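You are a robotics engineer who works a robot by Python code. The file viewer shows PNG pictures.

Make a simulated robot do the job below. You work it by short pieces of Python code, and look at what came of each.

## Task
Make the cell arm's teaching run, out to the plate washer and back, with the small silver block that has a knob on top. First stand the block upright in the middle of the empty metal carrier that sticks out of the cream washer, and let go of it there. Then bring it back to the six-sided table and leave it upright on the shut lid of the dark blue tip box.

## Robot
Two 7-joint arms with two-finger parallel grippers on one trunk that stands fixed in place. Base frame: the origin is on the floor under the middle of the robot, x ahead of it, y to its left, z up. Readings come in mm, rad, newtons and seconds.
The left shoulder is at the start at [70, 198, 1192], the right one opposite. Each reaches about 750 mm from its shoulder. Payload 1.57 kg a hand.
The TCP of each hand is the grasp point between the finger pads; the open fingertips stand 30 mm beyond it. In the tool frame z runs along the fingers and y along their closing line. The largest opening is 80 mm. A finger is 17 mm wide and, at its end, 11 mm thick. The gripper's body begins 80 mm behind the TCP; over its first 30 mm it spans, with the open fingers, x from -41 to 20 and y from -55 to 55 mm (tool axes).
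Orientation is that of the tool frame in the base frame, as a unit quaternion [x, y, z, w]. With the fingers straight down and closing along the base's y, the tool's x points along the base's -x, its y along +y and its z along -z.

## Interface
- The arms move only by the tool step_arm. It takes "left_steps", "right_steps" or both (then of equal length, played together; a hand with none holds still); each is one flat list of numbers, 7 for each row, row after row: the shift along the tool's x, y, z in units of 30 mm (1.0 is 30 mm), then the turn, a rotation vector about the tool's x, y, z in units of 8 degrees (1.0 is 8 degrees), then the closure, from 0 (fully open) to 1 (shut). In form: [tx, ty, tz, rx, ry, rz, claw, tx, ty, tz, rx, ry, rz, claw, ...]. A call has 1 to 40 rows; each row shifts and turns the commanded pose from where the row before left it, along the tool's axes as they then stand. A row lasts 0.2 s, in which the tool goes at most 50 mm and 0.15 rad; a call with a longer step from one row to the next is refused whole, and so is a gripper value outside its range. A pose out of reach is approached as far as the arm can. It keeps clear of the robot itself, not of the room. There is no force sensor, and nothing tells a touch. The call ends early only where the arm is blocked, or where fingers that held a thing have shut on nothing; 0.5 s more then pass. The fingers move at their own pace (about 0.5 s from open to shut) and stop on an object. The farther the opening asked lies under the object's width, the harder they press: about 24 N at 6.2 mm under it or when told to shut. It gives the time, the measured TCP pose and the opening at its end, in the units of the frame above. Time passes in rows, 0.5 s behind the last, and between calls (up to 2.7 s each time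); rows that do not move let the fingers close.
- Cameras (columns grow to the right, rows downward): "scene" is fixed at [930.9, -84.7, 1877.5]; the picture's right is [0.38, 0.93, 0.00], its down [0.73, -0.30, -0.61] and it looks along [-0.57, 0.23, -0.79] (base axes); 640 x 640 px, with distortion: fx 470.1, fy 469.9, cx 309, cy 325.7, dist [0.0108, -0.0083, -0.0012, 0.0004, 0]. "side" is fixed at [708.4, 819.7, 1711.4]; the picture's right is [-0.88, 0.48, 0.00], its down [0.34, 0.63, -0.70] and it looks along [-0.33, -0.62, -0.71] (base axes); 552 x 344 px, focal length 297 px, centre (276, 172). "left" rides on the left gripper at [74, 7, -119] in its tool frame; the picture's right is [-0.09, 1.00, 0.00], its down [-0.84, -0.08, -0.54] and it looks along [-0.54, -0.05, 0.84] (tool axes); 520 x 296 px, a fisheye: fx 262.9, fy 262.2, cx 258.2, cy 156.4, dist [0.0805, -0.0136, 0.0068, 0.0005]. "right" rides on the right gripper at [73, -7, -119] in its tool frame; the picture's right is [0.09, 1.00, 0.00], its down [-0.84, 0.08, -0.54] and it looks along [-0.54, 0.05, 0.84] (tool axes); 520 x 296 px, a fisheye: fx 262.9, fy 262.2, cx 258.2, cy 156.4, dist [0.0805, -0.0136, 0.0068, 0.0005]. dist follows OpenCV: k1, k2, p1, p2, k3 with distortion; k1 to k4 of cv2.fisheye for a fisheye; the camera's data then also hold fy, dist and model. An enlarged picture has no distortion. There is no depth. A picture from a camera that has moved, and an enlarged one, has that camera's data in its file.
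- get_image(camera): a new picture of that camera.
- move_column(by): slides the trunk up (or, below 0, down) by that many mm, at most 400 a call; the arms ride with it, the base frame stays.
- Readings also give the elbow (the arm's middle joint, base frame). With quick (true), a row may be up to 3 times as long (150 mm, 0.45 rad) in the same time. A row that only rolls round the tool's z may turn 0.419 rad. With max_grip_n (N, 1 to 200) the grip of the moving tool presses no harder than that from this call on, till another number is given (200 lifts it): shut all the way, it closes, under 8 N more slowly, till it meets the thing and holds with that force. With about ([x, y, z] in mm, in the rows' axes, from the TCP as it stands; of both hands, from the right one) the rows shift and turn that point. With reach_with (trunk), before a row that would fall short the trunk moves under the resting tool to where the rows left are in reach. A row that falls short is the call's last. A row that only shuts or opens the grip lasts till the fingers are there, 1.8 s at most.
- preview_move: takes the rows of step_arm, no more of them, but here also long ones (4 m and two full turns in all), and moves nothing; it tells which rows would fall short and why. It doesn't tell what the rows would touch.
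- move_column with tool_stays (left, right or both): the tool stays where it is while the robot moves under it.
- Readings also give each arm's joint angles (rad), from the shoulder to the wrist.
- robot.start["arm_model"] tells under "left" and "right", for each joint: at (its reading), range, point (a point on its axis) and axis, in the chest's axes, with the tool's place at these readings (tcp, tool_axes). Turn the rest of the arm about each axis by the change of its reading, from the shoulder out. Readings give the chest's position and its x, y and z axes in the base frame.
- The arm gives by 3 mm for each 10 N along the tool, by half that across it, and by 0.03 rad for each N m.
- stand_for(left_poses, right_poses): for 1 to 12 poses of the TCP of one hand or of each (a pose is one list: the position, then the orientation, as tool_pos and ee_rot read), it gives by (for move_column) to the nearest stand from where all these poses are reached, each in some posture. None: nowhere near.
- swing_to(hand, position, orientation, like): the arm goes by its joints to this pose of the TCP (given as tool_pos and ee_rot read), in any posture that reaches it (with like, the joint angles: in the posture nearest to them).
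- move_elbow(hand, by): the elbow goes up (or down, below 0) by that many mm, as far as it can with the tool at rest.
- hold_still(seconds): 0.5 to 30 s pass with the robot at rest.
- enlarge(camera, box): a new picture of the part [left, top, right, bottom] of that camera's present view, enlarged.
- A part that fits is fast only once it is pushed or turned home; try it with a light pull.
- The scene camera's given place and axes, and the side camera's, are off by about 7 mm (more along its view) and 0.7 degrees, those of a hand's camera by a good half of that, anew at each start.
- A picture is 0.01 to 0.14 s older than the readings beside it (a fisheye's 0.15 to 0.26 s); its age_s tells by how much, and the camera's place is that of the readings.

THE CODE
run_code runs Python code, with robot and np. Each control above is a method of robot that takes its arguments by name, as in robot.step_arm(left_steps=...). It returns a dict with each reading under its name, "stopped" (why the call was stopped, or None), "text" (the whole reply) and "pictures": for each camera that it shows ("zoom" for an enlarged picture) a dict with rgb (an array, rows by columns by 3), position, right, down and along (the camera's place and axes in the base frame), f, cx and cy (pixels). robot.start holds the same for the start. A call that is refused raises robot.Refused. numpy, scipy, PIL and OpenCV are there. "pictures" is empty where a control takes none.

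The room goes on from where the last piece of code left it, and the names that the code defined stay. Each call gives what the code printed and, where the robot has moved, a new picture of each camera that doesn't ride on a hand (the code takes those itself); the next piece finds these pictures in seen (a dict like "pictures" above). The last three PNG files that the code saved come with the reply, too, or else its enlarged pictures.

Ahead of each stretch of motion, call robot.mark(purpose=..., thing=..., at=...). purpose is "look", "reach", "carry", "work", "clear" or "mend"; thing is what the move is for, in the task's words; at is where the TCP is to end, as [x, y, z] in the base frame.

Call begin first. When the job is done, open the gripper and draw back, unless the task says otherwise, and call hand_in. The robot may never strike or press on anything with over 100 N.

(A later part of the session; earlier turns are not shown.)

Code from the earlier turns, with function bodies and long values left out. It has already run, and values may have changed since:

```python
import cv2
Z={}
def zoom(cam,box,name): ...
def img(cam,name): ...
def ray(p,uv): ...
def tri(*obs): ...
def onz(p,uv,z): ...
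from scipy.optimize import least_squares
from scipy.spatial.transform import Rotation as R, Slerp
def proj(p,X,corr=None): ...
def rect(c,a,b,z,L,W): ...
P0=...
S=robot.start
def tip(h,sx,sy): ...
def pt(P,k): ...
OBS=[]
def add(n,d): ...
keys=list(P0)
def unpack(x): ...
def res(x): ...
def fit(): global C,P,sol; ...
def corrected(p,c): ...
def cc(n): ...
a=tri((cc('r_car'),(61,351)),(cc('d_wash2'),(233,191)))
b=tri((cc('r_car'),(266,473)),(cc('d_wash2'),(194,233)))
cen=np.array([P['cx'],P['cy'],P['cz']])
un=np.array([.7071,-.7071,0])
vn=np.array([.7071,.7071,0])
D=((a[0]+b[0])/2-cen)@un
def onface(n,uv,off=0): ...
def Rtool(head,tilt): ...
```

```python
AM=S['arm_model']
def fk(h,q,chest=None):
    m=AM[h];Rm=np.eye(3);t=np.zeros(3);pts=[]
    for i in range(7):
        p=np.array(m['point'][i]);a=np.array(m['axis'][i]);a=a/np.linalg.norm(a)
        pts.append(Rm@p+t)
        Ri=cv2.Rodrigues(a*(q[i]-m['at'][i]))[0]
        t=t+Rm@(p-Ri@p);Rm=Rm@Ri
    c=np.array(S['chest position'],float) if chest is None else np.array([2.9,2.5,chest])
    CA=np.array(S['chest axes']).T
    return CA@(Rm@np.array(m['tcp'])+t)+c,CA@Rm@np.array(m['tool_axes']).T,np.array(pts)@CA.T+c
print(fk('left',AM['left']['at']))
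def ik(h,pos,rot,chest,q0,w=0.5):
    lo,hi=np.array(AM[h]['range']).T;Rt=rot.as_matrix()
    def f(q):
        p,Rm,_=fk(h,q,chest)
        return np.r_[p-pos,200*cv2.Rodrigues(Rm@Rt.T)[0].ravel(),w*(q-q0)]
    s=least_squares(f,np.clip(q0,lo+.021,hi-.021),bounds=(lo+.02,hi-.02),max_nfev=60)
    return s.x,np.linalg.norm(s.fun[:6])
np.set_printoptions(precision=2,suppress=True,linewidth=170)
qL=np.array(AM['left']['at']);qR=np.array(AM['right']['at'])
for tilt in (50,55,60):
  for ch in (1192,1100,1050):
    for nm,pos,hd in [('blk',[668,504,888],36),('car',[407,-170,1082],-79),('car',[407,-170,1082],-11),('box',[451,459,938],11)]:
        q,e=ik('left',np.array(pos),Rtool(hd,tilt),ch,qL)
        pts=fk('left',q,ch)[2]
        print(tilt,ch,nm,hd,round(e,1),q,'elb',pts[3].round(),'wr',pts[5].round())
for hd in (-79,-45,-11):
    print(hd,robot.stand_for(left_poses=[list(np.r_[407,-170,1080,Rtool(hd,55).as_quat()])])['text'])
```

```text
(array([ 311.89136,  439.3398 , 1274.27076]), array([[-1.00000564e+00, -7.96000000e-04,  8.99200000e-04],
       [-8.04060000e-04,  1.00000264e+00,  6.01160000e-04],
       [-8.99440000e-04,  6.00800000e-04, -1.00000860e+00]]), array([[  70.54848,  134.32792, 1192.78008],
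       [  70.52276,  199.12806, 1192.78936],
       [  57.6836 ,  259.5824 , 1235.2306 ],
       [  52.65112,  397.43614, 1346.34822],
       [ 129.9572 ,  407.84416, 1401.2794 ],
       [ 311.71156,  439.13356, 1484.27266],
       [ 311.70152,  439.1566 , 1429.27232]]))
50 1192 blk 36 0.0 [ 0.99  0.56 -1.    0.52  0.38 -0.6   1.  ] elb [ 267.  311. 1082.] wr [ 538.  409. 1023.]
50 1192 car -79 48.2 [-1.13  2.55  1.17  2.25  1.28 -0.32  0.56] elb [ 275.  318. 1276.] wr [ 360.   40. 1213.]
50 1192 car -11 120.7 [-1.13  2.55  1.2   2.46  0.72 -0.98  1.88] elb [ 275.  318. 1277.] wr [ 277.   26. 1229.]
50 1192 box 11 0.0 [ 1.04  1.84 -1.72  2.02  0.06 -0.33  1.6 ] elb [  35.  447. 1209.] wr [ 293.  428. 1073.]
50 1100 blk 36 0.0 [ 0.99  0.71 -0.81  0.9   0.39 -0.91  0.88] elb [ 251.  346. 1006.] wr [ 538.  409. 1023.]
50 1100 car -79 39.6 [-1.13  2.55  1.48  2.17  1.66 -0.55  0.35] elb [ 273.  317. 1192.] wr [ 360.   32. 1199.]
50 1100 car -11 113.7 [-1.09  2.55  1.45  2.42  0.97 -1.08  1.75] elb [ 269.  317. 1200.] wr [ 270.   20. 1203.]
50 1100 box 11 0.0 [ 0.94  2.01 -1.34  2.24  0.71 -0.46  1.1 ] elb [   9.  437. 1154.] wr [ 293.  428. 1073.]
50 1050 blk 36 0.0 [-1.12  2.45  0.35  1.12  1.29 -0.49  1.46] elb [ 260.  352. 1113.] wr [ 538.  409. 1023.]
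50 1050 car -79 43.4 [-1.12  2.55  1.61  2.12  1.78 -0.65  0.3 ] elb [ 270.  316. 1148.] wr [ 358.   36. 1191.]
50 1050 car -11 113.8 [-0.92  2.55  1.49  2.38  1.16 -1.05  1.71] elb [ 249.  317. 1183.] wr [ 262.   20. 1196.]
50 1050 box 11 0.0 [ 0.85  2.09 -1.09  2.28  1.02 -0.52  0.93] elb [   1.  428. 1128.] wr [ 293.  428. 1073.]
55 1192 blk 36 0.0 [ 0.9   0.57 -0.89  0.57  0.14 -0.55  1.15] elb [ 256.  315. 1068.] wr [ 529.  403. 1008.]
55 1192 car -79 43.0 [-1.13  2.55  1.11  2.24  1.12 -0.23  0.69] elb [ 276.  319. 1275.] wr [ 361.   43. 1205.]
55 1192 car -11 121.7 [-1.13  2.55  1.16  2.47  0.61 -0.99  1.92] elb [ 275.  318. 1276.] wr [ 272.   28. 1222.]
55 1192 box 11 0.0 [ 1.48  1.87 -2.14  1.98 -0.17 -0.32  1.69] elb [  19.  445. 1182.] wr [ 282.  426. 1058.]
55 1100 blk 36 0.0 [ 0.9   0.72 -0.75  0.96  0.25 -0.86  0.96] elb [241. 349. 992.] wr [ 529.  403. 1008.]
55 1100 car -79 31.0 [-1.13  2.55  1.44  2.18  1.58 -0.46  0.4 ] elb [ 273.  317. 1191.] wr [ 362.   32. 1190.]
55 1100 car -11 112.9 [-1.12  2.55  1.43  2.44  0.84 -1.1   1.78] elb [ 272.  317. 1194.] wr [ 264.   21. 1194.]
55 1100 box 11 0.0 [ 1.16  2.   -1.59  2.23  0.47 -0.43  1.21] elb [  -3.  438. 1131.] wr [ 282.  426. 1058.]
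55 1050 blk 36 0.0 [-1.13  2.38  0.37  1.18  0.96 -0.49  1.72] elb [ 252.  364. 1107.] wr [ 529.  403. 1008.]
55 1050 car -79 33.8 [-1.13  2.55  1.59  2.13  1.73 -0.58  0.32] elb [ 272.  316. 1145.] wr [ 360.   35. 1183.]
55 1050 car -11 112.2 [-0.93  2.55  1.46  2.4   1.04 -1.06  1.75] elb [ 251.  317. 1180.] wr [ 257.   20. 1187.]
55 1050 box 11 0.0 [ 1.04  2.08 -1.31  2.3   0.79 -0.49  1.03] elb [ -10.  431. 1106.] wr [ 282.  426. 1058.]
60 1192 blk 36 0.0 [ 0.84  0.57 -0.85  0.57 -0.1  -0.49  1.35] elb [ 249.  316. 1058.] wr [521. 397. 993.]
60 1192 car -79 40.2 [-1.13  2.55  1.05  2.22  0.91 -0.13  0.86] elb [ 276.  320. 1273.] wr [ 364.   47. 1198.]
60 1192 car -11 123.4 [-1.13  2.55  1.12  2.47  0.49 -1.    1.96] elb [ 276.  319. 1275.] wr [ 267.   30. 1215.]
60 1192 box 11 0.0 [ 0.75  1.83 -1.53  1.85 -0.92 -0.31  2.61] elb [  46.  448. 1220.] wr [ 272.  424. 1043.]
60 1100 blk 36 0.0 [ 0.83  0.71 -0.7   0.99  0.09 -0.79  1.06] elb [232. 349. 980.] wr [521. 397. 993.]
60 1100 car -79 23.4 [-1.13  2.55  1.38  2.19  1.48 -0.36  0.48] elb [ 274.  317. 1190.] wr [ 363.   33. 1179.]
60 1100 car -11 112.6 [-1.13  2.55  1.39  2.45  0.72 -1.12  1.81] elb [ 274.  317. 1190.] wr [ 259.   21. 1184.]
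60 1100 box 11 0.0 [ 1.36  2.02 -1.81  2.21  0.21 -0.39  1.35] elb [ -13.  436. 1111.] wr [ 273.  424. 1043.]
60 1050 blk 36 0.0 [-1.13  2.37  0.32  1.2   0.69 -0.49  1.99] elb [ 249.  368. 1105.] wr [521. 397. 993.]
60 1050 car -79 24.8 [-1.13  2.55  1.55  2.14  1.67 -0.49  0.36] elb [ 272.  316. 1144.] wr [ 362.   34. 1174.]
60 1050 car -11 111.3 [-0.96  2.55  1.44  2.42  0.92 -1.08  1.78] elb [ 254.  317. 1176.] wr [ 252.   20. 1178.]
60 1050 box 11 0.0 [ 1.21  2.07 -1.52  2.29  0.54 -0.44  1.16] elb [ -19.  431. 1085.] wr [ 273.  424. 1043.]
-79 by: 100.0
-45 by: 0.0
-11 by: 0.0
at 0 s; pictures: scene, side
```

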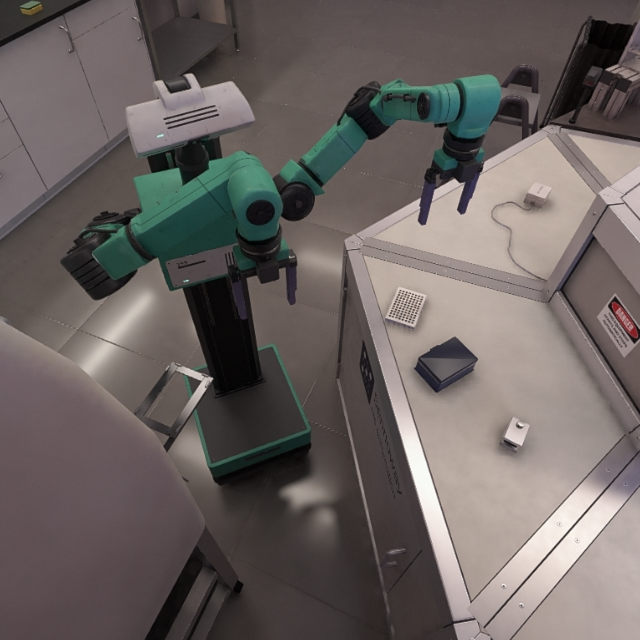

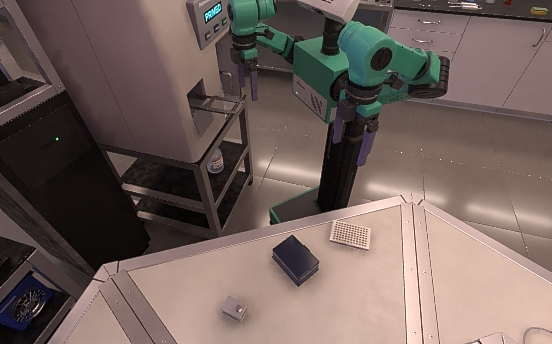

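```python
rng=np.random.default_rng(0)
def allik(h,pos,rot,ch,n=25):
    lo,hi=np.array(AM[h]['range']).T;out=[]
    for i in range(n):
        q,e=ik(h,np.array(pos,float),rot,ch,rng.uniform(lo,hi),w=.2)
        if e<1: out.append(q)
    return sorted(out,key=lambda q:fk(h,q,ch)[2][3][2])
for ch in (1192,1290):
  for hd in (-79,-11):
    print(ch,hd)
    for q in allik('left',[407,-170,1082],Rtool(hd,50),ch,20)[::2]:
        pts=fk('left',q,ch)[2];print('  ',q,'elb',pts[3].round(),'wr',pts[5].round())
```

```text
1192 -79
   [ 0.92  0.15 -0.97  2.03  0.98 -1.35  0.1 ] elb [ 279.  214. 1052.] wr [ 376.  -12. 1217.]
   [ 0.94  0.13 -0.8   1.65 -2.01  1.32  2.85] elb [ 285.  211. 1061.] wr [ 376.  -12. 1217.]
   [ 1.7   0.43 -1.66  2.05  1.36 -0.65  0.4 ] elb [ 308.  277. 1222.] wr [ 376.  -12. 1217.]
   [ 2.37  0.17 -2.33  2.04  1.13  0.08  1.04] elb [ 258.  222. 1358.] wr [ 376.  -12. 1217.]
1192 -11
   [ 0.69 -0.38 -0.89  1.85  2.84  1.91 -2.51] elb [ 226.   86. 1030.] wr [ 249. -139. 1217.]
   [ 1.48 -0.11 -1.59  1.92  0.62 -1.79  1.72] elb [ 315.  145. 1169.] wr [ 249. -139. 1217.]
   [ 1.83 -0.09 -1.75  1.96  0.9  -1.57  1.94] elb [ 310.  149. 1250.] wr [ 249. -139. 1217.]
   [ 1.88 -0.13 -1.57  1.6  -2.14  1.51 -1.56] elb [ 303.  139. 1267.] wr [ 249. -139. 1217.]
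1290 -79
   [ 0.26 -0.3  -0.68  1.91  0.44 -1.55 -0.5 ] elb [ 152.  110. 1070.] wr [ 376.  -12. 1217.]
   [ 1.35  0.38 -1.58  1.59 -1.58  0.62  2.88] elb [ 307.  266. 1237.] wr [ 376.  -12. 1217.]
   [ 1.61  0.38 -1.94  1.99  0.98 -0.42  0.6 ] elb [ 312.  268. 1290.] wr [ 376.  -12. 1217.]
1290 -11
   [ 0.17 -0.38 -0.89  1.88  2.52  1.54 -2.65] elb [ 126.   87. 1072.] wr [ 249. -139. 1217.]
   [ 0.26 -0.36 -1.21  1.63 -0.61 -1.56  0.92] elb [ 138.   87. 1076.] wr [ 249. -139. 1217.]
   [ 0.44 -0.27 -1.31  1.66 -0.44 -1.64  1.06] elb [ 176.  106. 1082.] wr [ 249. -139. 1217.]
   [ 0.78 -0.15 -1.51  1.74 -0.08 -1.73  1.36] elb [ 243.  135. 1119.] wr [ 249. -139. 1217.]
   [ 1.2  -0.09 -1.75  1.83  0.32 -1.69  1.73] elb [ 299.  150. 1197.] wr [ 249. -139. 1217.]
   [ 1.72 -0.2  -1.76  1.59 -2.31  1.43 -1.4 ] elb [ 308.  123. 1320.] wr [ 249. -139. 1217.]
at 0 s; pictures: none, as the robot has not moved
```

```python
last=dict(S)
def pose(h): return np.array(last[h+'_tool_pos'],float),R.from_quat(last[h+'_ee_rot'])
def rows_from(p0,r0,poses,claws):
    out=[]
    if np.isscalar(claws): claws=[claws]*len(poses)
    for (p,r),c in zip(poses,claws):
        out+=list(r0.inv().apply(p-p0)/30)+list(np.degrees((r0.inv()*r).as_rotvec())/8)+[c];p0,r0=p,r
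    return [float(v) for v in out]
p0,r0=pose('left')
for tilt in (48,52,56):
    g=np.array([668,504,898.]);rg=Rtool(36,tilt)
    pv=robot.preview_move(left_steps=rows_from(p0,r0,[(g+[-50,-36,80],rg),(g,rg)],0));print(tilt,pv)
rg=Rtool(36,52);rc=Rtool(-79,52)
print(robot.preview_move(left_steps=rows_from(p0,r0,[(g+[-50,-36,80],rg),(g,rg),(g+[-20,-20,100],rg),(np.array([600,200,1150.]),Rtool(-20,52)),(np.array([407,-170,1130.]),rc)],0))['text'])
```

```text
48 {'stopped': None, 'text': 'left hand would fall short: row 2 (row 2: joint 1, 2 at its end (1 is at the shoulder); short by 58.0 mm and 0.0 rad; another posture of the arm reaches the last pose; with reach_with the robot looks for a place from which the rows are in reach)', 'left hand would fall short': 'row 2 (row 2: joint 1, 2 at its end (1 is at the shoulder); short by 58.0 mm and 0.0 rad; another posture of the arm reaches the last pose; with reach_with the robot looks for a place from which the rows are in reach)', 'pictures': {}}
52 {'stopped': None, 'text': 'left hand would fall short: row 2 (row 2: joint 1 at its end (1 is at the shoulder); short by 60.0 mm and 0.0 rad; another posture of the arm reaches the last pose; with reach_with the robot looks for a place from which the rows are in reach)', 'left hand would fall short': 'row 2 (row 2: joint 1 at its end (1 is at the shoulder); short by 60.0 mm and 0.0 rad; another posture of the arm reaches the last pose; with reach_with the robot looks for a place from which the rows are in reach)', 'pictures': {}}
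56 {'stopped': None, 'text': 'left hand would fall short: row 2 (row 2: joint 1, 2 at its end (1 is at the shoulder); short by 61.0 mm and 0.0 rad; another posture of the arm reaches the last pose; with reach_with the robot looks for a place from which the rows are in reach)', 'left hand would fall short': 'row 2 (row 2: joint 1, 2 at its end (1 is at the shoulder); short by 61.0 mm and 0.0 rad; another posture of the arm reaches the last pose; with reach_with the robot looks for a place from which the rows are in reach)', 'pictures': {}}
left hand would fall short: row 2, 3, 5 (row 2: joint 1 at its end (1 is at the shoulder); short by 60.0 mm and 0.0 rad; the last pose is in reach with the trunk moved by 100.0 mm; with reach_with the robot looks for a place from which the rows are in reach)
at 0 s; pictures: scene, side
```

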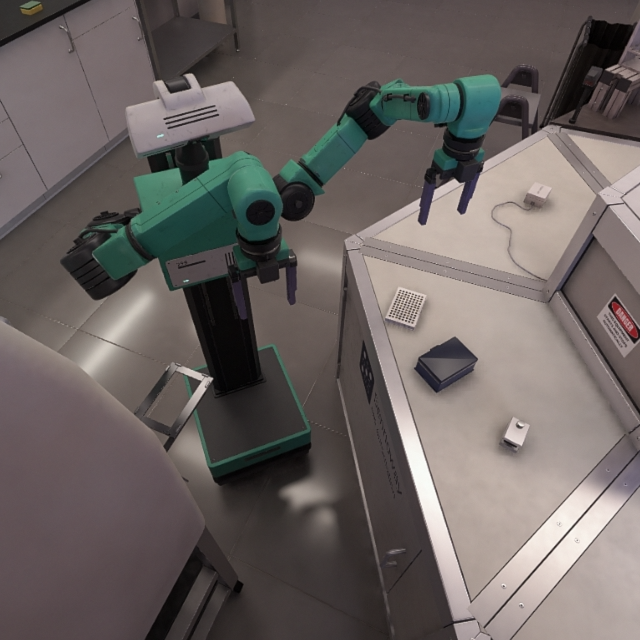

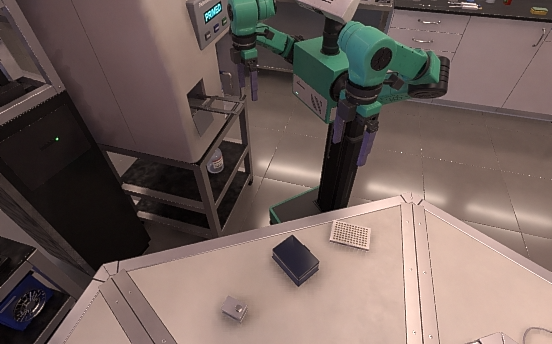

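```python
for uv in [(548,297),(635,437),(347,240),(470,620),(405,308),(538,197)]: print(uv,onz(cc('s_0'),uv,861))
Z['l_0']=Z['l0'];Z['r_0']=Z['r0']
print(onz(cc('l_0'),(444,58),861))
for z in (1000,1050,1100,1150): print(onz(cc('s_0'),(602,195),z))
TILT=52
g=np.array([668,504,898.]);rg=Rtool(36,TILT)
hd=np.array([np.cos(np.radians(36)),np.sin(np.radians(36)),0])
pre=g-55*hd+[0,0,85]
for seed in ([1.3,.8,-1.3,1.1,.5,-.6,1.0],[1.0,.8,-.9,1.1,.8,-.8,.6],[1.0,1.0,-.9,1.1,1.2,-.8,.3]):
    qp,e=ik('left',pre,rg,1192.5,np.array(seed));print(qp,e)
    for s in np.linspace(0,1,7):
        p,Rm,pts=fk('left',qL+(qp-qL)*s);print('   ',p.round(),Rm[:,2],'elb',pts[3].round(),'wr',pts[5].round())
```

```text
(548, 297) [350.1 857.1 861. ]
(635, 437) [767.1 765.5 861. ]
(347, 240) [-75.2 428.7 861. ]
(470, 620) [934.8 220.8 861. ]
(405, 308) [238.  464.8 861. ]
(538, 197) [ -31.1 1117.7  861. ]
[361.8 848.8 861. ]
[ 162.9 1130.1 1000. ]
[ 206.9 1060.1 1050. ]
[ 250.9  990.1 1100. ]
[ 294.8  920.1 1150. ]
[ 1.14  1.1  -1.4   1.43  0.49 -0.95  1.37] 0.00184888179106111
    [ 312.  439. 1274.] [ 0.  0. -1.] elb [  53.  397. 1346.] wr [ 312.  439. 1484.]
    [ 331.  528. 1211.] [ 0.11  0.04 -0.99] elb [  51.  425. 1301.] wr [ 307.  518. 1420.]
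    [ 354.  590. 1135.] [ 0.16  0.14 -0.98] elb [  62.  443. 1254.] wr [ 321.  560. 1341.]
    [ 393.  619. 1063.] [ 0.18  0.27 -0.95] elb [  85.  450. 1211.] wr [ 355.  563. 1262.]
    [ 455.  613. 1009.] [ 0.25  0.4  -0.88] elb [ 118.  445. 1175.] wr [ 402.  528. 1194.]
    [537. 565. 983.] [ 0.41  0.49 -0.77] elb [ 157.  431. 1151.] wr [ 451.  462. 1145.]
    [624. 472. 983.] [ 0.64  0.46 -0.62] elb [ 198.  409. 1139.] wr [ 490.  374. 1112.]
[ 0.8   0.97 -0.88  1.4   0.36 -1.04  1.17] 0.0013836731987263732
    [ 312.  439. 1274.] [ 0.  0. -1.] elb [  53.  397. 1346.] wr [ 312.  439. 1484.]
    [ 340.  522. 1217.] [ 0.12  0.05 -0.99] elb [  58.  426. 1300.] wr [ 314.  510. 1425.]
    [ 370.  583. 1148.] [ 0.18  0.16 -0.97] elb [  72.  444. 1250.] wr [ 331.  550. 1352.]
    [ 410.  614. 1080.] [ 0.22  0.28 -0.93] elb [  95.  449. 1202.] wr [ 363.  556. 1276.]
    [ 467.  610. 1024.] [ 0.29  0.4  -0.87] elb [ 125.  442. 1158.] wr [ 406.  526. 1207.]
    [542. 565. 990.] [ 0.43  0.48 -0.76] elb [ 160.  423. 1122.] wr [ 452.  464. 1151.]
    [624. 472. 983.] [ 0.64  0.46 -0.62] elb [ 197.  394. 1096.] wr [ 490.  374. 1112.]
[ 0.82  0.98 -0.9   1.4   0.37 -1.03  1.18] 0.004997552162765835
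    [ 312.  439. 1274.] [ 0.  0. -1.] elb [  53.  397. 1346.] wr [ 312.  439. 1484.]
    [ 339.  522. 1217.] [ 0.12  0.05 -0.99] elb [  58.  426. 1300.] wr [ 314.  511. 1425.]
    [ 369.  583. 1148.] [ 0.18  0.16 -0.97] elb [  72.  444. 1251.] wr [ 331.  551. 1352.]
    [ 409.  615. 1079.] [ 0.22  0.28 -0.93] elb [  95.  449. 1203.] wr [ 363.  556. 1276.]
    [ 467.  611. 1024.] [ 0.29  0.4  -0.87] elb [ 125.  442. 1160.] wr [ 406.  527. 1206.]
    [542. 565. 990.] [ 0.43  0.48 -0.76] elb [ 160.  424. 1124.] wr [ 452.  464. 1151.]
    [624. 472. 983.] [ 0.64  0.46 -0.62] elb [ 197.  395. 1098.] wr [ 490.  374. 1112.]
at 0 s; pictures: none, as the robot has not moved
```

```python
def spheres(h,q,ch=None):
    p,Rm,pts=fk(h,q,ch);out=[]
    for a,b,r,n in [(pts[1],pts[3],52,5),(pts[3],pts[4],55,2),(pts[4],pts[5],48,5),(pts[5],p-Rm[:,2]*100,52,3)]:
        for s in np.linspace(0,1,n+1)[1:]: out.append(np.r_[a+(b-a)*s,r])
    for y in (-45,45):
        for z in (-80,-30,20): out.append(np.r_[p+Rm@[0,y,z],20])
    out.append(np.r_[p+Rm@[74,0,-125],30])
    return np.array(out)
def boxd(Sx,lo,hi):
    d=np.maximum(np.array(lo)-Sx[:,:3],Sx[:,:3]-np.array(hi))
    return np.linalg.norm(np.maximum(d,0),axis=1)+np.minimum(d.max(1),0)-Sx[:,3]
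def washd(Sx): return D-(Sx[:,:3]-cen)@un-Sx[:,3]
LS=[]
for seed in ([1.7,.43,-1.66,2.05,1.36,-.65,.4],[1.0,.2,-1.0,2.03,1,-1.3,.1]):
    for pos,h_ in [([407,-170,1092],-79),([407,-170,1150],-79),([470,-60,1160],-60),([560,100,1150],-35)]:
        q,e=ik('left',np.array(pos,float),Rtool(h_,TILT),1192.5,np.array(seed));LS.append(spheres('left',q))
LS=np.vstack(LS)
def clear(q):
    Sx=spheres('right',q)
    dl=(np.linalg.norm(Sx[:,None,:3]-LS[None,:,:3],axis=2)-Sx[:,None,3]-LS[None,:,3]).min(1)
    return dl,washd(Sx),np.minimum.reduce([boxd(Sx,[-125,-125,1050],[125,125,1270]),boxd(Sx,[-90,-80,0],[70,80,1050]),boxd(Sx,[-60,-140,1350],[130,140,1520])])[3:]
print([c.min().round() for c in clear(qR)])
lo,hi=np.array(AM['right']['range']).T
def f(q):
    a,b,c=clear(q)
    return np.r_[np.maximum(70-a,0),np.maximum(100-b,0),np.maximum(30-c,0),10*(q-qR)*[1.5,1.5,1,1,.6,.6,.5]]
sols=[]
for i in range(14):
    s=least_squares(f,np.clip(qR+rng.normal(0,.7,7),lo+.11,hi-.11),bounds=(lo+.1,hi-.1),max_nfev=50);sols.append((s.cost,s.x))
for c_,q in sorted(sols,key=lambda a:a[0]):
    p,Rm,pts=fk('right',q)
    print(round(c_),q,p.round(),Rm[:,2],'elb',pts[3].round(),'wr',pts[5].round(),[int(c.min()) for c in clear(q)])
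```

```text
[np.float64(-56.0), np.float64(123.0), np.float64(90.0)]
8 [ 2.15  0.23 -1.13  1.34  1.55 -1.83  1.35] [ 491.    2. 1367.] [ 0.54  0.18 -0.82] elb [ 273. -230. 1339.] wr [ 378.  -37. 1540.] [69, 116, 85]
9 [ 2.15  0.24 -1.13  1.33  1.57 -1.69  1.34] [ 498.   25. 1379.] [ 0.56  0.32 -0.77] elb [ 272. -232. 1339.] wr [ 381.  -42. 1540.] [72, 114, 87]
10 [ 2.16  0.11 -0.95  1.51  2.54 -1.88  1.69] [ 218.   84. 1315.] [-0.32  0.19 -0.93] elb [ 270. -202. 1346.] wr [ 286.   44. 1509.] [69, 137, 30]
14 [ 2.21  0.39 -1.05  1.28  1.79 -1.9   1.44] [ 462.  -55. 1399.] [ 0.41  0.33 -0.85] elb [ 255. -269. 1348.] wr [ 376. -124. 1578.] [69, 100, 96]
15 [ 2.23  0.11 -1.01  1.55  1.36 -1.8   1.34] [ 412.   79. 1431.] [ 0.75  0.28 -0.59] elb [ 261. -202. 1357.] wr [ 254.   19. 1556.] [69, 144, 61]
16 [ 2.15  0.17 -0.85  1.41  2.05 -1.33  1.55] [ 319.  155. 1457.] [ 0.02  0.86 -0.52] elb [ 269. -220. 1345.] wr [ 315.  -25. 1565.] [69, 125, 77]
17 [ 2.09  0.25 -1.24  1.3   1.62 -1.28  1.87] [ 545.   74. 1369.] [ 0.56  0.55 -0.62] elb [ 281. -234. 1325.] wr [ 427.  -42. 1499.] [69, 106, 96]
19 [ 2.18  0.16 -1.25  1.37  1.17 -1.9   1.97] [ 513.  -21. 1400.] [ 0.78 -0.14 -0.62] elb [ 271. -211. 1344.] wr [ 350.    8. 1529.] [69, 109, 74]
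19 [ 2.26  0.44 -0.95  1.4   1.88 -1.9   1.47] [ 407.  -43. 1433.] [ 0.43  0.42 -0.8 ] elb [ 242. -283. 1356.] wr [ 317. -132. 1600.] [69, 100, 98]
44 [ 2.24 -0.   -1.38  0.67  1.99 -1.64  0.88] [ 538.   40. 1340.] [ 0.28  0.44 -0.85] elb [ 264. -170. 1352.] wr [ 479.  -52. 1520.] [69, 100, 53]
194 [ 0.8  -0.1  -1.55  1.32  1.94 -1.91  1.5 ] [137.  72. 848.] [-0.9  -0.26 -0.36] elb [ 247. -144. 1022.] wr [325. 126. 925.] [68, 194, 30]
197 [ 0.86  0.44 -1.89  1.4   2.05 -1.91  1.5 ] [ 138. -165.  781.] [-0.96 -0.25 -0.12] elb [ 245. -281. 1032.] wr [ 340. -114.  806.] [69, 99, 49]
280 [ 1.98  0.27 -1.    2.2   2.35 -1.82  1.47] [ 201.   26. 1181.] [-0.03 -0.02 -1.  ] elb [ 291. -241. 1305.] wr [ 208.   30. 1391.] [57, 95, 14]
2519 [-0.08  0.18 -0.66  2.41  2.76 -0.96  2.02] [ 175.   46. 1269.] [-0.26  0.29  0.92] elb [  73. -226.  943.] wr [ 230.  -15. 1075.] [38, 250, 5]
at 0 s; pictures: none, as the robot has not moved
```

```python
camR=np.array([[0.09,1,0],[-.84,.08,-.54],[-.54,.05,.84]])
def view(q):
    p,Rm,_=fk('right',q);o=p+Rm@[73,-7,-119];x=camR@(Rm.T@(cen-o))
    th=np.arctan2(np.hypot(x[0],x[1]),x[2]);return np.array([258,156])+263*th*(1+.08*th*th)*x[:2]/np.hypot(x[0],x[1]),o
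def f(q):
    a,b,c=clear(q);uv,o=view(q)
    return np.r_[np.maximum(90-a,0),np.maximum(105-b,0),np.maximum(50-c,0),10*(q-qR)*[1.5,1.5,1,1,.6,.6,.5],.3*max(55-uv[1],0),.3*max(uv[1]-130,0),.3*max(abs(uv[0]-258)-200,0)]
sols=[]
for i in range(10):
    s=least_squares(f,np.clip(qR+rng.normal(0,.35,7),lo+.11,hi-.11),bounds=(lo+.1,hi-.1),max_nfev=80);sols.append((s.cost,s.x))
sols.sort(key=lambda a:a[0])
pr,rr=pose('right')
for c_,q in sols:
    p,Rm,pts=fk('right',q)
    print(round(c_),q,p.round(),Rm[:,2],'elb',pts[3].round(),'wr',pts[5].round(),[int(c.min()) for c in clear(q)],view(q))
    print('    ',robot.preview_move(right_steps=rows_from(pr,rr,[(p,R.from_matrix(Rm))],0))['text'])
```

```text
20 [ 2.29  0.34 -1.07  1.17  1.69 -1.91  1.89] [ 471.  -69. 1434.] [ 0.51  0.29 -0.81] elb [ 246. -258. 1363.] wr [ 364. -130. 1604.] [89, 104, 83] (array([56.17, 54.38]), array([ 361.63,  -50.11, 1518.54]))
     every row is in reach
20 [ 2.29  0.34 -1.07  1.17  1.69 -1.91  1.89] [ 471.  -69. 1434.] [ 0.51  0.29 -0.81] elb [ 246. -258. 1363.] wr [ 364. -130. 1604.] [89, 104, 83] (array([56.17, 54.38]), array([ 361.63,  -50.11, 1518.54]))
     every row is in reach
20 [ 2.29  0.34 -1.07  1.17  1.69 -1.91  1.89] [ 471.  -69. 1434.] [ 0.51  0.29 -0.81] elb [ 246. -258. 1363.] wr [ 364. -130. 1604.] [89, 104, 83] (array([56.17, 54.38]), array([ 361.62,  -50.11, 1518.54]))
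     every row is in reach
20 [ 2.29  0.34 -1.07  1.17  1.69 -1.91  1.89] [ 471.  -69. 1434.] [ 0.51  0.29 -0.81] elb [ 246. -258. 1363.] wr [ 364. -130. 1604.] [89, 104, 83] (array([56.17, 54.38]), array([ 361.62,  -50.11, 1518.54]))
     every row is in reach
24 [ 2.39  0.26 -0.85  1.32  2.1  -1.91  1.95] [ 303.   35. 1457.] [ 0.26  0.51 -0.82] elb [ 225. -241. 1386.] wr [ 249.  -73. 1629.] [89, 141, 49] (array([ 56.13, 130.91]), array([ 202.81,   -5.27, 1545.57]))
     every row is in reach
24 [ 2.39  0.26 -0.85  1.32  2.1  -1.91  1.95] [ 303.   35. 1457.] [ 0.26  0.51 -0.82] elb [ 225. -241. 1386.] wr [ 249.  -73. 1629.] [89, 141, 49] (array([ 56.13, 130.91]), array([ 202.81,   -5.27, 1545.57]))
     every row is in reach
24 [ 2.39  0.26 -0.85  1.32  2.1  -1.91  1.95] [ 303.   35. 1457.] [ 0.26  0.51 -0.82] elb [ 225. -241. 1386.] wr [ 249.  -73. 1629.] [89, 141, 49] (array([ 56.13, 130.91]), array([ 202.81,   -5.27, 1545.57]))
     every row is in reach
24 [ 2.39  0.26 -0.85  1.32  2.1  -1.91  1.95] [ 303.   35. 1457.] [ 0.26  0.51 -0.82] elb [ 225. -241. 1386.] wr [ 249.  -73. 1629.] [89, 141, 49] (array([ 56.13, 130.91]), array([ 202.81,   -5.27, 1545.57]))
     every row is in reach
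34 [ 2.42  0.49 -0.96  1.34  2.27 -1.91  1.47] [ 318.  -37. 1459.] [ 0.22  0.55 -0.81] elb [ 211. -296. 1377.] wr [ 273. -152. 1629.] [90, 113, 62] (array([55.16, 54.56]), array([ 221.57, -103.18, 1535.82]))
     every row is in reach
2262 [ 2.35  0.64 -1.3   2.34  2.66 -1.87  1.31] [ 210.  -91. 1175.] [-0.05 -0.28 -0.96] elb [ 220. -325. 1350.] wr [ 222.  -31. 1376.] [63, 86, 17] (array([139.67, 192.79]), array([ 157.49,  -97.39, 1303.97]))
     every row is in reach
at 0 s; pictures: scene, side
```

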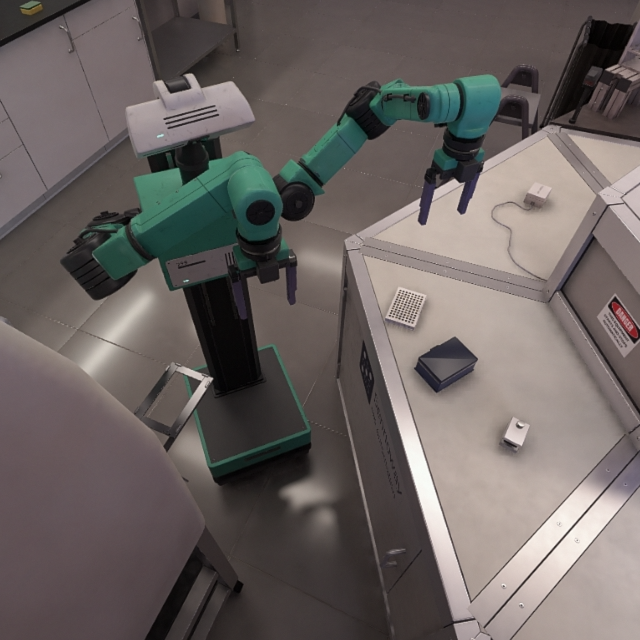

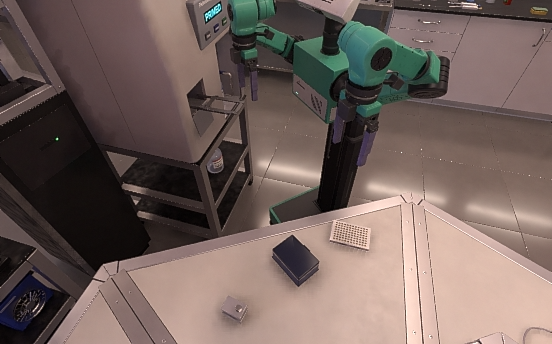

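```python
qpark=np.array([2.39,0.26,-0.87,1.30,2.1,-1.91,1.95])
print([[int(c.min()) for c in clear(qR+(qpark-qR)*s)] for s in np.linspace(0,1,6)])
p,Rm,_=fk('right',qpark)
def upd(r):
    last.update({k:v for k,v in r.items() if k!='pictures'});print(r['text']);return r
robot.mark(purpose='clear',thing='the way to the metal carrier of the washer',at=[float(v) for v in p])
upd(robot.swing_to(hand='right',position=[float(v) for v in p],orientation=[float(v) for v in R.from_matrix(Rm).as_quat()],like=[float(v) for v in qpark]))
qp,e=ik('left',pre,rg,1192.5,np.array([1.3,.8,-1.3,1.1,.5,-.6,1.0]))
robot.mark(purpose='reach',thing='small silver block with a knob',at=[float(v) for v in pre])
upd(robot.swing_to(hand='left',position=[float(v) for v in pre],orientation=[float(v) for v in rg.as_quat()],like=[float(v) for v in qp]))
img('left','l_1');img('right','r_1')
```

```text
[[-55, 122, 89], [-49, 125, 81], [-42, 127, 74], [-2, 131, 68], [40, 135, 64], [84, 140, 59]]
time: 2.1
left_tool_pos: [313.6, 439.7, 1273.0]
left_ee_rot: [0.0, 1.0, -0.001, -0.001]
left_grip_width: 79.9
left_joint angles: [0.288, 2.204, 0.204, 1.583, 2.258, -2.012, 0.145]
left_elbow: [52.9, 398.0, 1346.6]
right_tool_pos: [310.6, 31.1, 1455.8]
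right_ee_rot: [0.18, 0.939, 0.283, 0.079]
right_grip_width: 80.1
right_joint angles: [2.433, 0.286, -0.922, 1.299, 2.152, -1.887, 1.936]
right_elbow: [216.6, -247.8, 1391.0]
trunk travel left (down, up): [-766.0, 174.0]
chest position: [2.6, 2.1, 1192.0]
chest axes: [[1.0, 0.0, -0.0017], [0.0, 1.0, -0.0011], [0.0017, 0.0011, 1.0]]
time: 5.5
left_tool_pos: [623.8, 471.1, 981.9]
left_ee_rot: [-0.28, 0.854, 0.134, 0.417]
left_grip_width: 79.9
left_joint angles: [1.091, 1.098, -1.326, 1.438, 0.471, -0.965, 1.361]
left_elbow: [193.2, 408.2, 1132.7]
right_tool_pos: [310.5, 31.2, 1455.9]
right_ee_rot: [0.18, 0.939, 0.283, 0.079]
right_grip_width: 80.1
right_joint angles: [2.431, 0.288, -0.922, 1.304, 2.154, -1.885, 1.939]
right_elbow: [216.6, -247.8, 1391.0]
trunk travel left (down, up): [-766.0, 174.0]
chest position: [3.3, 2.1, 1192.7]
chest axes: [[1.0, 0.0, -0.0022], [0.0, 1.0, -0.0011], [0.0022, 0.0011, 1.0]]
at 5 s; pictures: scene, side, l_1.png, r_1.png
```

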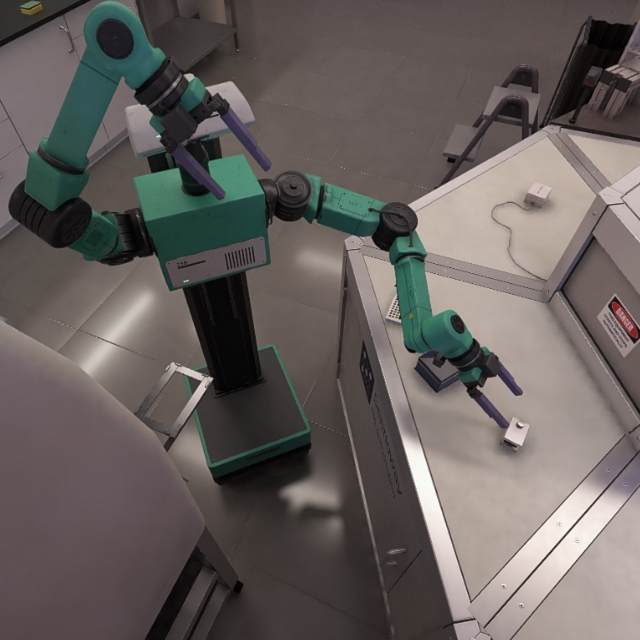

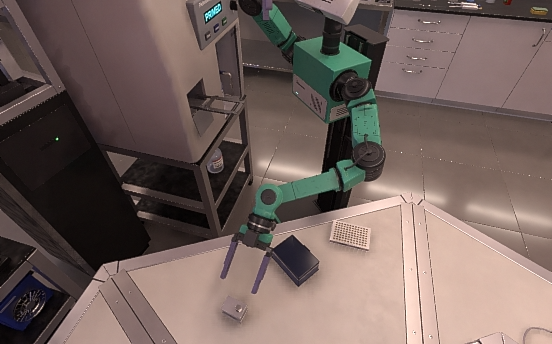

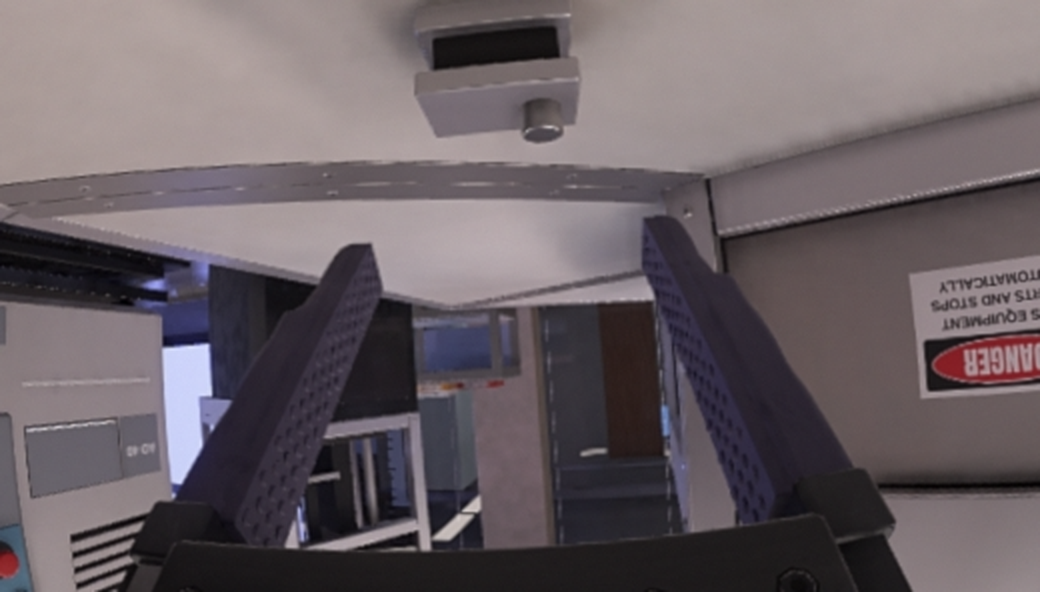

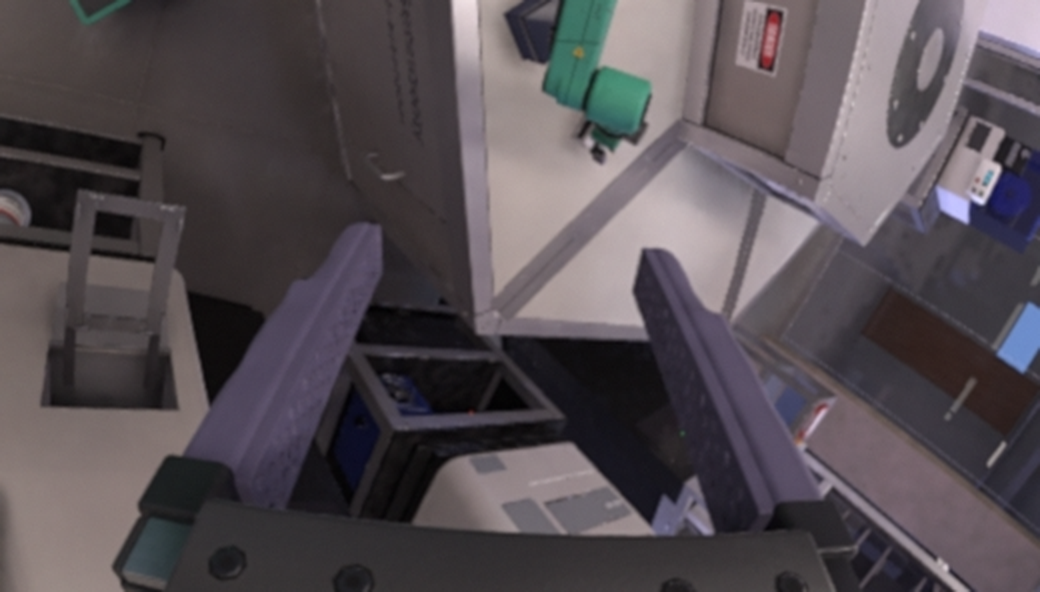

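```python
PO={'pre':pose('left')}
zoom('left',[195,0,305,90],'l_b1')
zoom('scene',[455,355,555,455],'s_b1')
zoom('side',[195,235,295,335],'d_b1')
for n in ['l_b1']:
    for k in [('k',),('b',-1,-1,'bz'),('b',1,-1,'bz'),('b',1,1,'bz'),('b',-1,1,'bz')]: print(n,k,proj(n,pt(P,k),C[n[0]]))
for n in ['s_b1','d_b1']:
    for sx in (1,-1):
        for sy in (1,-1): print(n,sx,sy,proj(n,PO['pre'][0]+PO['pre'][1].apply([-8*sx,40*sy,30]),C[n[0]]))
```

```text
l_b1 (520, 520, 3) {'position': array([507.1, 394.6, 998.2]), 'right': array([-0.54,  0.84,  0.07]), 'down': array([ 0.11, -0.01,  0.99]), 'along': array([ 0.83,  0.55, -0.09]), 'f': 1112.1, 'cx': 299.5, 'cy': 774.6, 'age_s': 0.231}
s_b1 (640, 640, 3) {'position': array([ 930.9,  -84.7, 1877.5]), 'right': array([0.38, 0.93, 0.  ]), 'down': array([ 0.73, -0.3 , -0.61]), 'along': array([-0.57,  0.23, -0.79]), 'f': 3009.7, 'cx': -932.1, 'cy': -188.0, 'age_s': 0.112}
d_b1 (344, 552, 3) {'position': array([ 708.4,  819.7, 1711.4]), 'right': array([-0.88,  0.48,  0.  ]), 'down': array([ 0.34,  0.63, -0.7 ]), 'along': array([-0.33, -0.62, -0.71]), 'f': 1021.9, 'cx': 382.6, 'cy': -216.7, 'age_s': 0.108}
l_b1 ('k',) [[373.91 380.35]]
l_b1 ('b', -1, -1, 'bz') [[460.42 243.96]]
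l_b1 ('b', 1, -1, 'bz') [[ 92.39 280.2 ]]
l_b1 ('b', 1, 1, 'bz') [[139.81 386.25]]
l_b1 ('b', -1, 1, 'bz') [[441.52 357.88]]
s_b1 1 1 [[427.86 264.04]]
s_b1 1 -1 [[352.27 448.46]]
s_b1 -1 1 [[386.05 268.72]]
s_b1 -1 -1 [[309.72 450.86]]
d_b1 1 1 [[293.66 200.36]]
d_b1 1 -1 [[199.77 154.43]]
d_b1 -1 1 [[301.16 195.15]]
d_b1 -1 -1 [[208.87 150.28]]
at 5 s; pictures: l_b1.png, s_b1.png, d_b1.png
```

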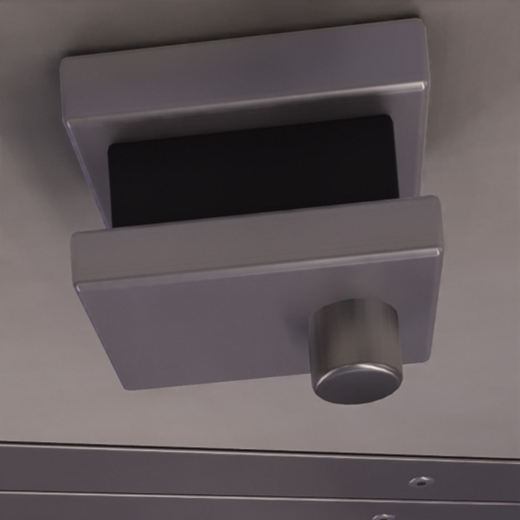

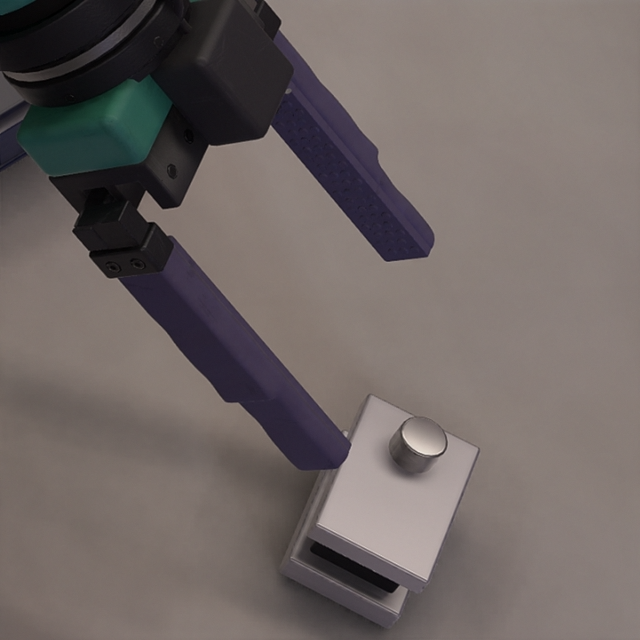

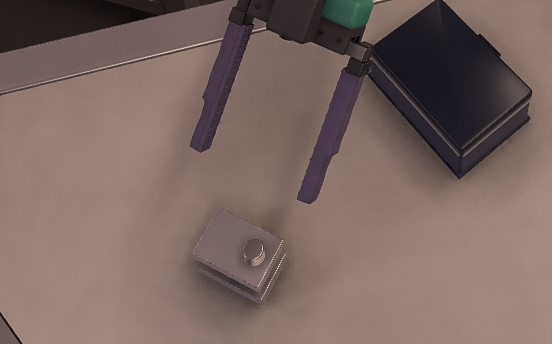

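```python
PO['park']=pose('right')
zoom('left',[160,70,350,200],'l_f1')
zoom('right',[160,70,350,200],'r_f1')
zoom('right',[10,85,110,190],'r_c1')
for n,k in [('l_f1','pre'),('r_f1','park')]:
    for sx in (1,-1):
        for sy in (1,-1): print(n,sx,sy,proj(n,PO[k][0]+PO[k][1].apply([-8*sx,40*sy,30]),C[n[0]]))
for t in 'ch':
    for a in (-1,1):
        for b in (-1,1): print(t,a,b,proj('r_c1',pt(P,(t,a,b)),C['r']))
```

```text
l_f1 (520, 520, 3) {'position': array([507.1, 394.6, 998.2]), 'right': array([-0.54,  0.84,  0.07]), 'down': array([ 0.11, -0.01,  0.99]), 'along': array([ 0.83,  0.55, -0.09]), 'f': 675.2, 'cx': 269.2, 'cy': 319.9, 'age_s': 0.231}
r_f1 (520, 520, 3) {'position': array([ 210. ,   -6.3, 1547.8]), 'right': array([0.21, 0.81, 0.55]), 'down': array([ 0.66, -0.53,  0.53]), 'along': array([ 0.72,  0.26, -0.64]), 'f': 675.2, 'cx': 269.2, 'cy': 319.9, 'age_s': 0.193}
r_c1 (520, 520, 3) {'position': array([ 210. ,   -6.3, 1547.8]), 'right': array([0.21, 0.81, 0.55]), 'down': array([ 0.66, -0.53,  0.53]), 'along': array([ 0.72,  0.26, -0.64]), 'f': 791.1, 'cx': 1006.6, 'cy': 338.0, 'age_s': 0.193}
l_f1 1 1 [[437.34 254.18]]
l_f1 1 -1 [[107.55 282.77]]
l_f1 -1 1 [[440.13 191.29]]
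l_f1 -1 -1 [[ 91.97 223.02]]
r_f1 1 1 [[419.64 302.96]]
r_f1 1 -1 [[101.74 277.24]]
r_f1 -1 1 [[433.93 246.49]]
r_f1 -1 -1 [[ 99.16 217.8 ]]
c -1 -1 [[183.94 110.63]]
c -1 1 [[444.48 163.31]]
c 1 -1 [[160.59 367.17]]
c 1 1 [[399.21 377.84]]
h -1 -1 [[235.12 151.54]]
h -1 1 [[398.28 181.38]]
h 1 -1 [[212.72 345.11]]
h 1 1 [[365.14 354.24]]
at 5 s; pictures: l_f1.png, r_f1.png, r_c1.png
```

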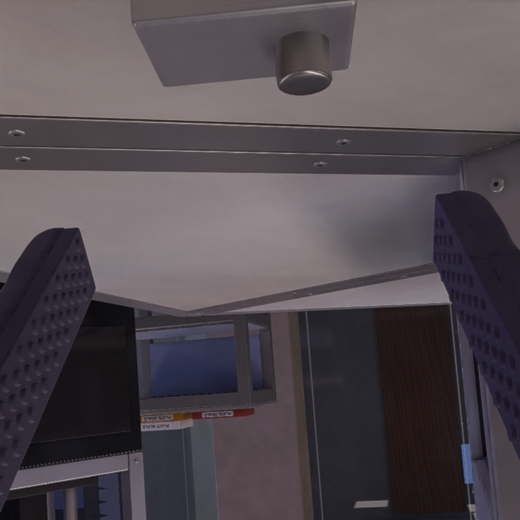

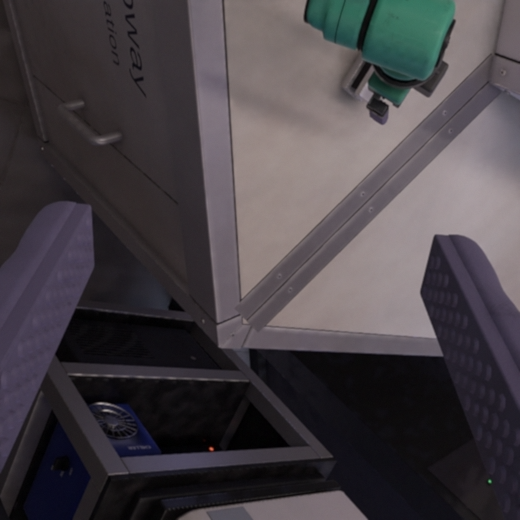

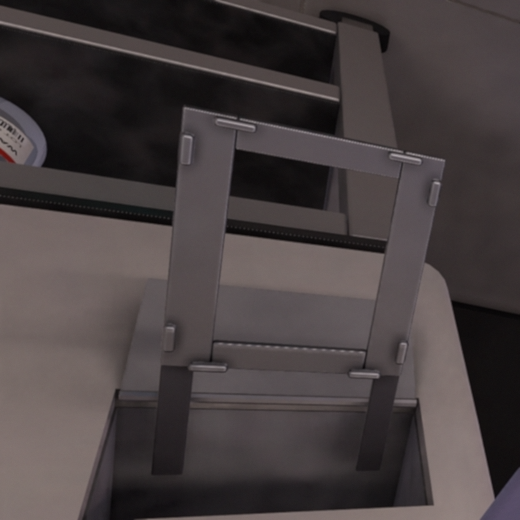

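```python
PO['left']=(np.array(S['left_tool_pos']),R.from_quat(S['left_ee_rot']));PO['right']=(np.array(S['right_tool_pos']),R.from_quat(S['right_ee_rot']))
P0.update(P);P0.update(fy=40.,fz=30.,fx=8.);keys=list(P0)
_pt=pt
def pt(P,k):
    if k[0]=='t':
        p,r=PO[k[1]];return p+r.apply([-P['fx']*k[2],P['fy']*k[3],P['fz']])
    return _pt(P,k)
add('l_f1',{('t','pre',1,1):(434,259),('t','pre',1,-1):(95,288),('t','pre',-1,1):(436,195),('t','pre',-1,-1):(78,228)})
add('r_f1',{('t','park',1,1):(421,292),('t','park',1,-1):(94,267),('t','park',-1,1):(435,235),('t','park',-1,-1):(91,205)})
add('l_b1',{('k',):(357,385),('b',-1,-1,'bz'):(443,250),('b',1,-1,'bz'):(75,286),('b',1,1,'bz'):(125,390),('b',-1,1,'bz'):(429,361),('b',-1,-1,'bz1'):(438,196),('b',1,-1,'bz1'):(73,233),('b',-1,-1,'bz2'):(429,84),('b',1,-1,'bz2'):(65,124),('b',-1,-1,'tz'):(423,18),('b',1,-1,'tz'):(62,58)})
add('s_b1',{('t','pre',1,1):(428,256),('t','pre',-1,1):(386,261)})
add('d_b1',{('t','pre',1,1):(296,199),('t','pre',1,-1):(201,152),('t','pre',-1,-1):(210,148)})
add('r_c1',{('c',-1,-1):(183,107),('c',-1,1):(445,160),('c',1,-1):(160,365),('c',1,1):(400,376),('h',-1,-1):(235,149),('h',-1,1):(399,179),('h',1,-1):(213,342),('h',1,1):(366,351)})
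fit()
```

```text
{'bx': ((670.6), (0.7)), 'by': ((505.2), (0.6)), 'bt': ((-54.0), (0.2)), 'bz': ((898.4), (0.8)), 'bL': ((58.8), (0.2)), 'bW': ((39.1), (0.2)), 'kz': ((910.5), (0.8)), 'ku': ((-15.0), (0.2)), 'kv': ((-0.3), (0.3)), 'tz': ((859.4), (0.9)), 'bz1': ((889.4), (0.8)), 'bz2': ((870.7), (0.8)), 'xx': ((453.5), (0.6)), 'xy': ((460.3), (0.6)), 'xt': ((-79.2), (0.2)), 'xz': ((909.1), (1.0)), 'xL': ((119.4), (0.5)), 'xW': ((81.5), (0.5)), 'fL': ((124.1), (0.6)), 'fW': ((84.6), (0.6)), 'cx': ((409.4), (0.7)), 'cy': ((-170.0), (0.9)), 'ct': ((-44.9), (0.1)), 'cz': ((1053.4), (0.8)), 'cL': ((139.8), (0.5)), 'cW': ((97.8), (0.4)), 'hL': ((109.1), (0.4)), 'hW': ((62.0), (0.3)), 'fy': ((41.2), (0.3)), 'fz': ((32.1), (0.8)), 'fx': ((8.3), (0.3))}
s [-0.9  2.8 13.3] [0.22 0.62 0.48]
d [-0.8 -2.2  1.7] [ 0.37  0.26 -0.15]
l [ 2.5 -4.1  8.8] [ 0.48  0.17 -0.28]
r [ 1.  -3.1  3.3] [-0.05 -0.19  0.1 ]
rms 0.6305927824366251
s_box ('x', 1, 1) [-0.4  3.8]
s_car ('c', 1, 1) [2.1 3.7]
s_lh ('t', 'left', -1, 1) [-2.9 -0.7]
s_lh ('t', 'left', 1, -1) [-5.9 -1. ]
s_rh ('t', 'right', 1, -1) [-2.1 -4.8]
d_rh ('t', 'right', 1, -1) [3.4 1.3]
d_rh ('t', 'right', -1, -1) [ 3.2 -0. ]
r_f1 ('t', 'park', 1, 1) [0.7 2.7]
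s_b1 ('t', 'pre', 1, 1) [-0.5  3. ]
s_b1 ('t', 'pre', -1, 1) [-1.7  2.8]
at 5 s; pictures: none, as the robot has not moved
```

```python
def ease(n): 
    s=np.arange(1,n+1)/n;return 0.5-0.5*np.cos(np.pi*s)
def line(p0,r0,p1,r1,n):
    sl=Slerp([0,1],R.concatenate([r0,r1]));return [(p0+(p1-p0)*s,sl(min(s,1))) for s in ease(n)]
g=np.array([P['bx'],P['by'],897.5])-3*hd
p0,r0=pose('left')
rows=rows_from(p0,r0,line(p0,r0,g,rg,7),0)
pv=robot.preview_move(left_steps=rows);print(pv['text'])
if pv['text'].startswith('every'):
    robot.mark(purpose='reach',thing='small silver block with a knob',at=[float(v) for v in g])
    upd(robot.step_arm(left_steps=rows));print(g,rg.as_quat())
    PO['g']=pose('left')
    zoom('left',[160,70,350,230],'l_g');zoom('scene',[465,375,565,475],'s_g');zoom('side',[195,265,285,335],'d_g')
```

```text
every row is in reach
time: 7.5
left_tool_pos: [667.4, 504.4, 898.7]
left_ee_rot: [-0.275, 0.856, 0.139, 0.415]
left_grip_width: 79.9
left_joint angles: [1.058, 0.726, -1.379, 0.731, 0.476, -0.604, 1.267]
left_elbow: [251.3, 344.2, 1099.5]
right_tool_pos: [309.1, 30.6, 1455.3]
right_ee_rot: [0.18, 0.939, 0.284, 0.08]
right_grip_width: 80.1
right_joint angles: [2.433, 0.288, -0.922, 1.306, 2.154, -1.885, 1.941]
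right_elbow: [216.6, -247.8, 1391.0]
left joints allow a turn about the tool's z of: [4.887, -2.269]
trunk travel left (down, up): [-766.0, 174.0]
chest position: [2.4, 2.3, 1192.2]
chest axes: [[1.0, 0.0, -0.0022], [0.0, 1.0, -0.0009], [0.0022, 0.0009, 1.0]]
[668.15 503.42 897.5 ] [-0.28  0.85  0.14  0.42]
l_g (520, 520, 3) {'position': array([550. , 426.4, 914.8]), 'right': array([-0.54,  0.84,  0.08]), 'down': array([ 0.12, -0.02,  0.99]), 'along': array([ 0.84,  0.54, -0.09]), 'f': 675.2, 'cx': 269.2, 'cy': 278.2, 'age_s': 0.252}
s_g (640, 640, 3) {'position': array([ 930.9,  -84.7, 1877.5]), 'right': array([0.38, 0.93, 0.  ]), 'down': array([ 0.73, -0.3 , -0.61]), 'along': array([-0.57,  0.23, -0.79]), 'f': 3012.2, 'cx': -996.7, 'cy': -316.3, 'age_s': 0.1}
d_g (344, 552, 3) {'position': array([ 708.4,  819.7, 1711.4]), 'right': array([-0.88,  0.48,  0.  ]), 'down': array([ 0.34,  0.63, -0.7 ]), 'along': array([-0.33, -0.62, -0.71]), 'f': 1459.9, 'cx': 452.9, 'cy': -457.0, 'age_s': 0.096}
at 7 s; pictures: scene, side, l_g.png, s_g.png, d_g.png
```

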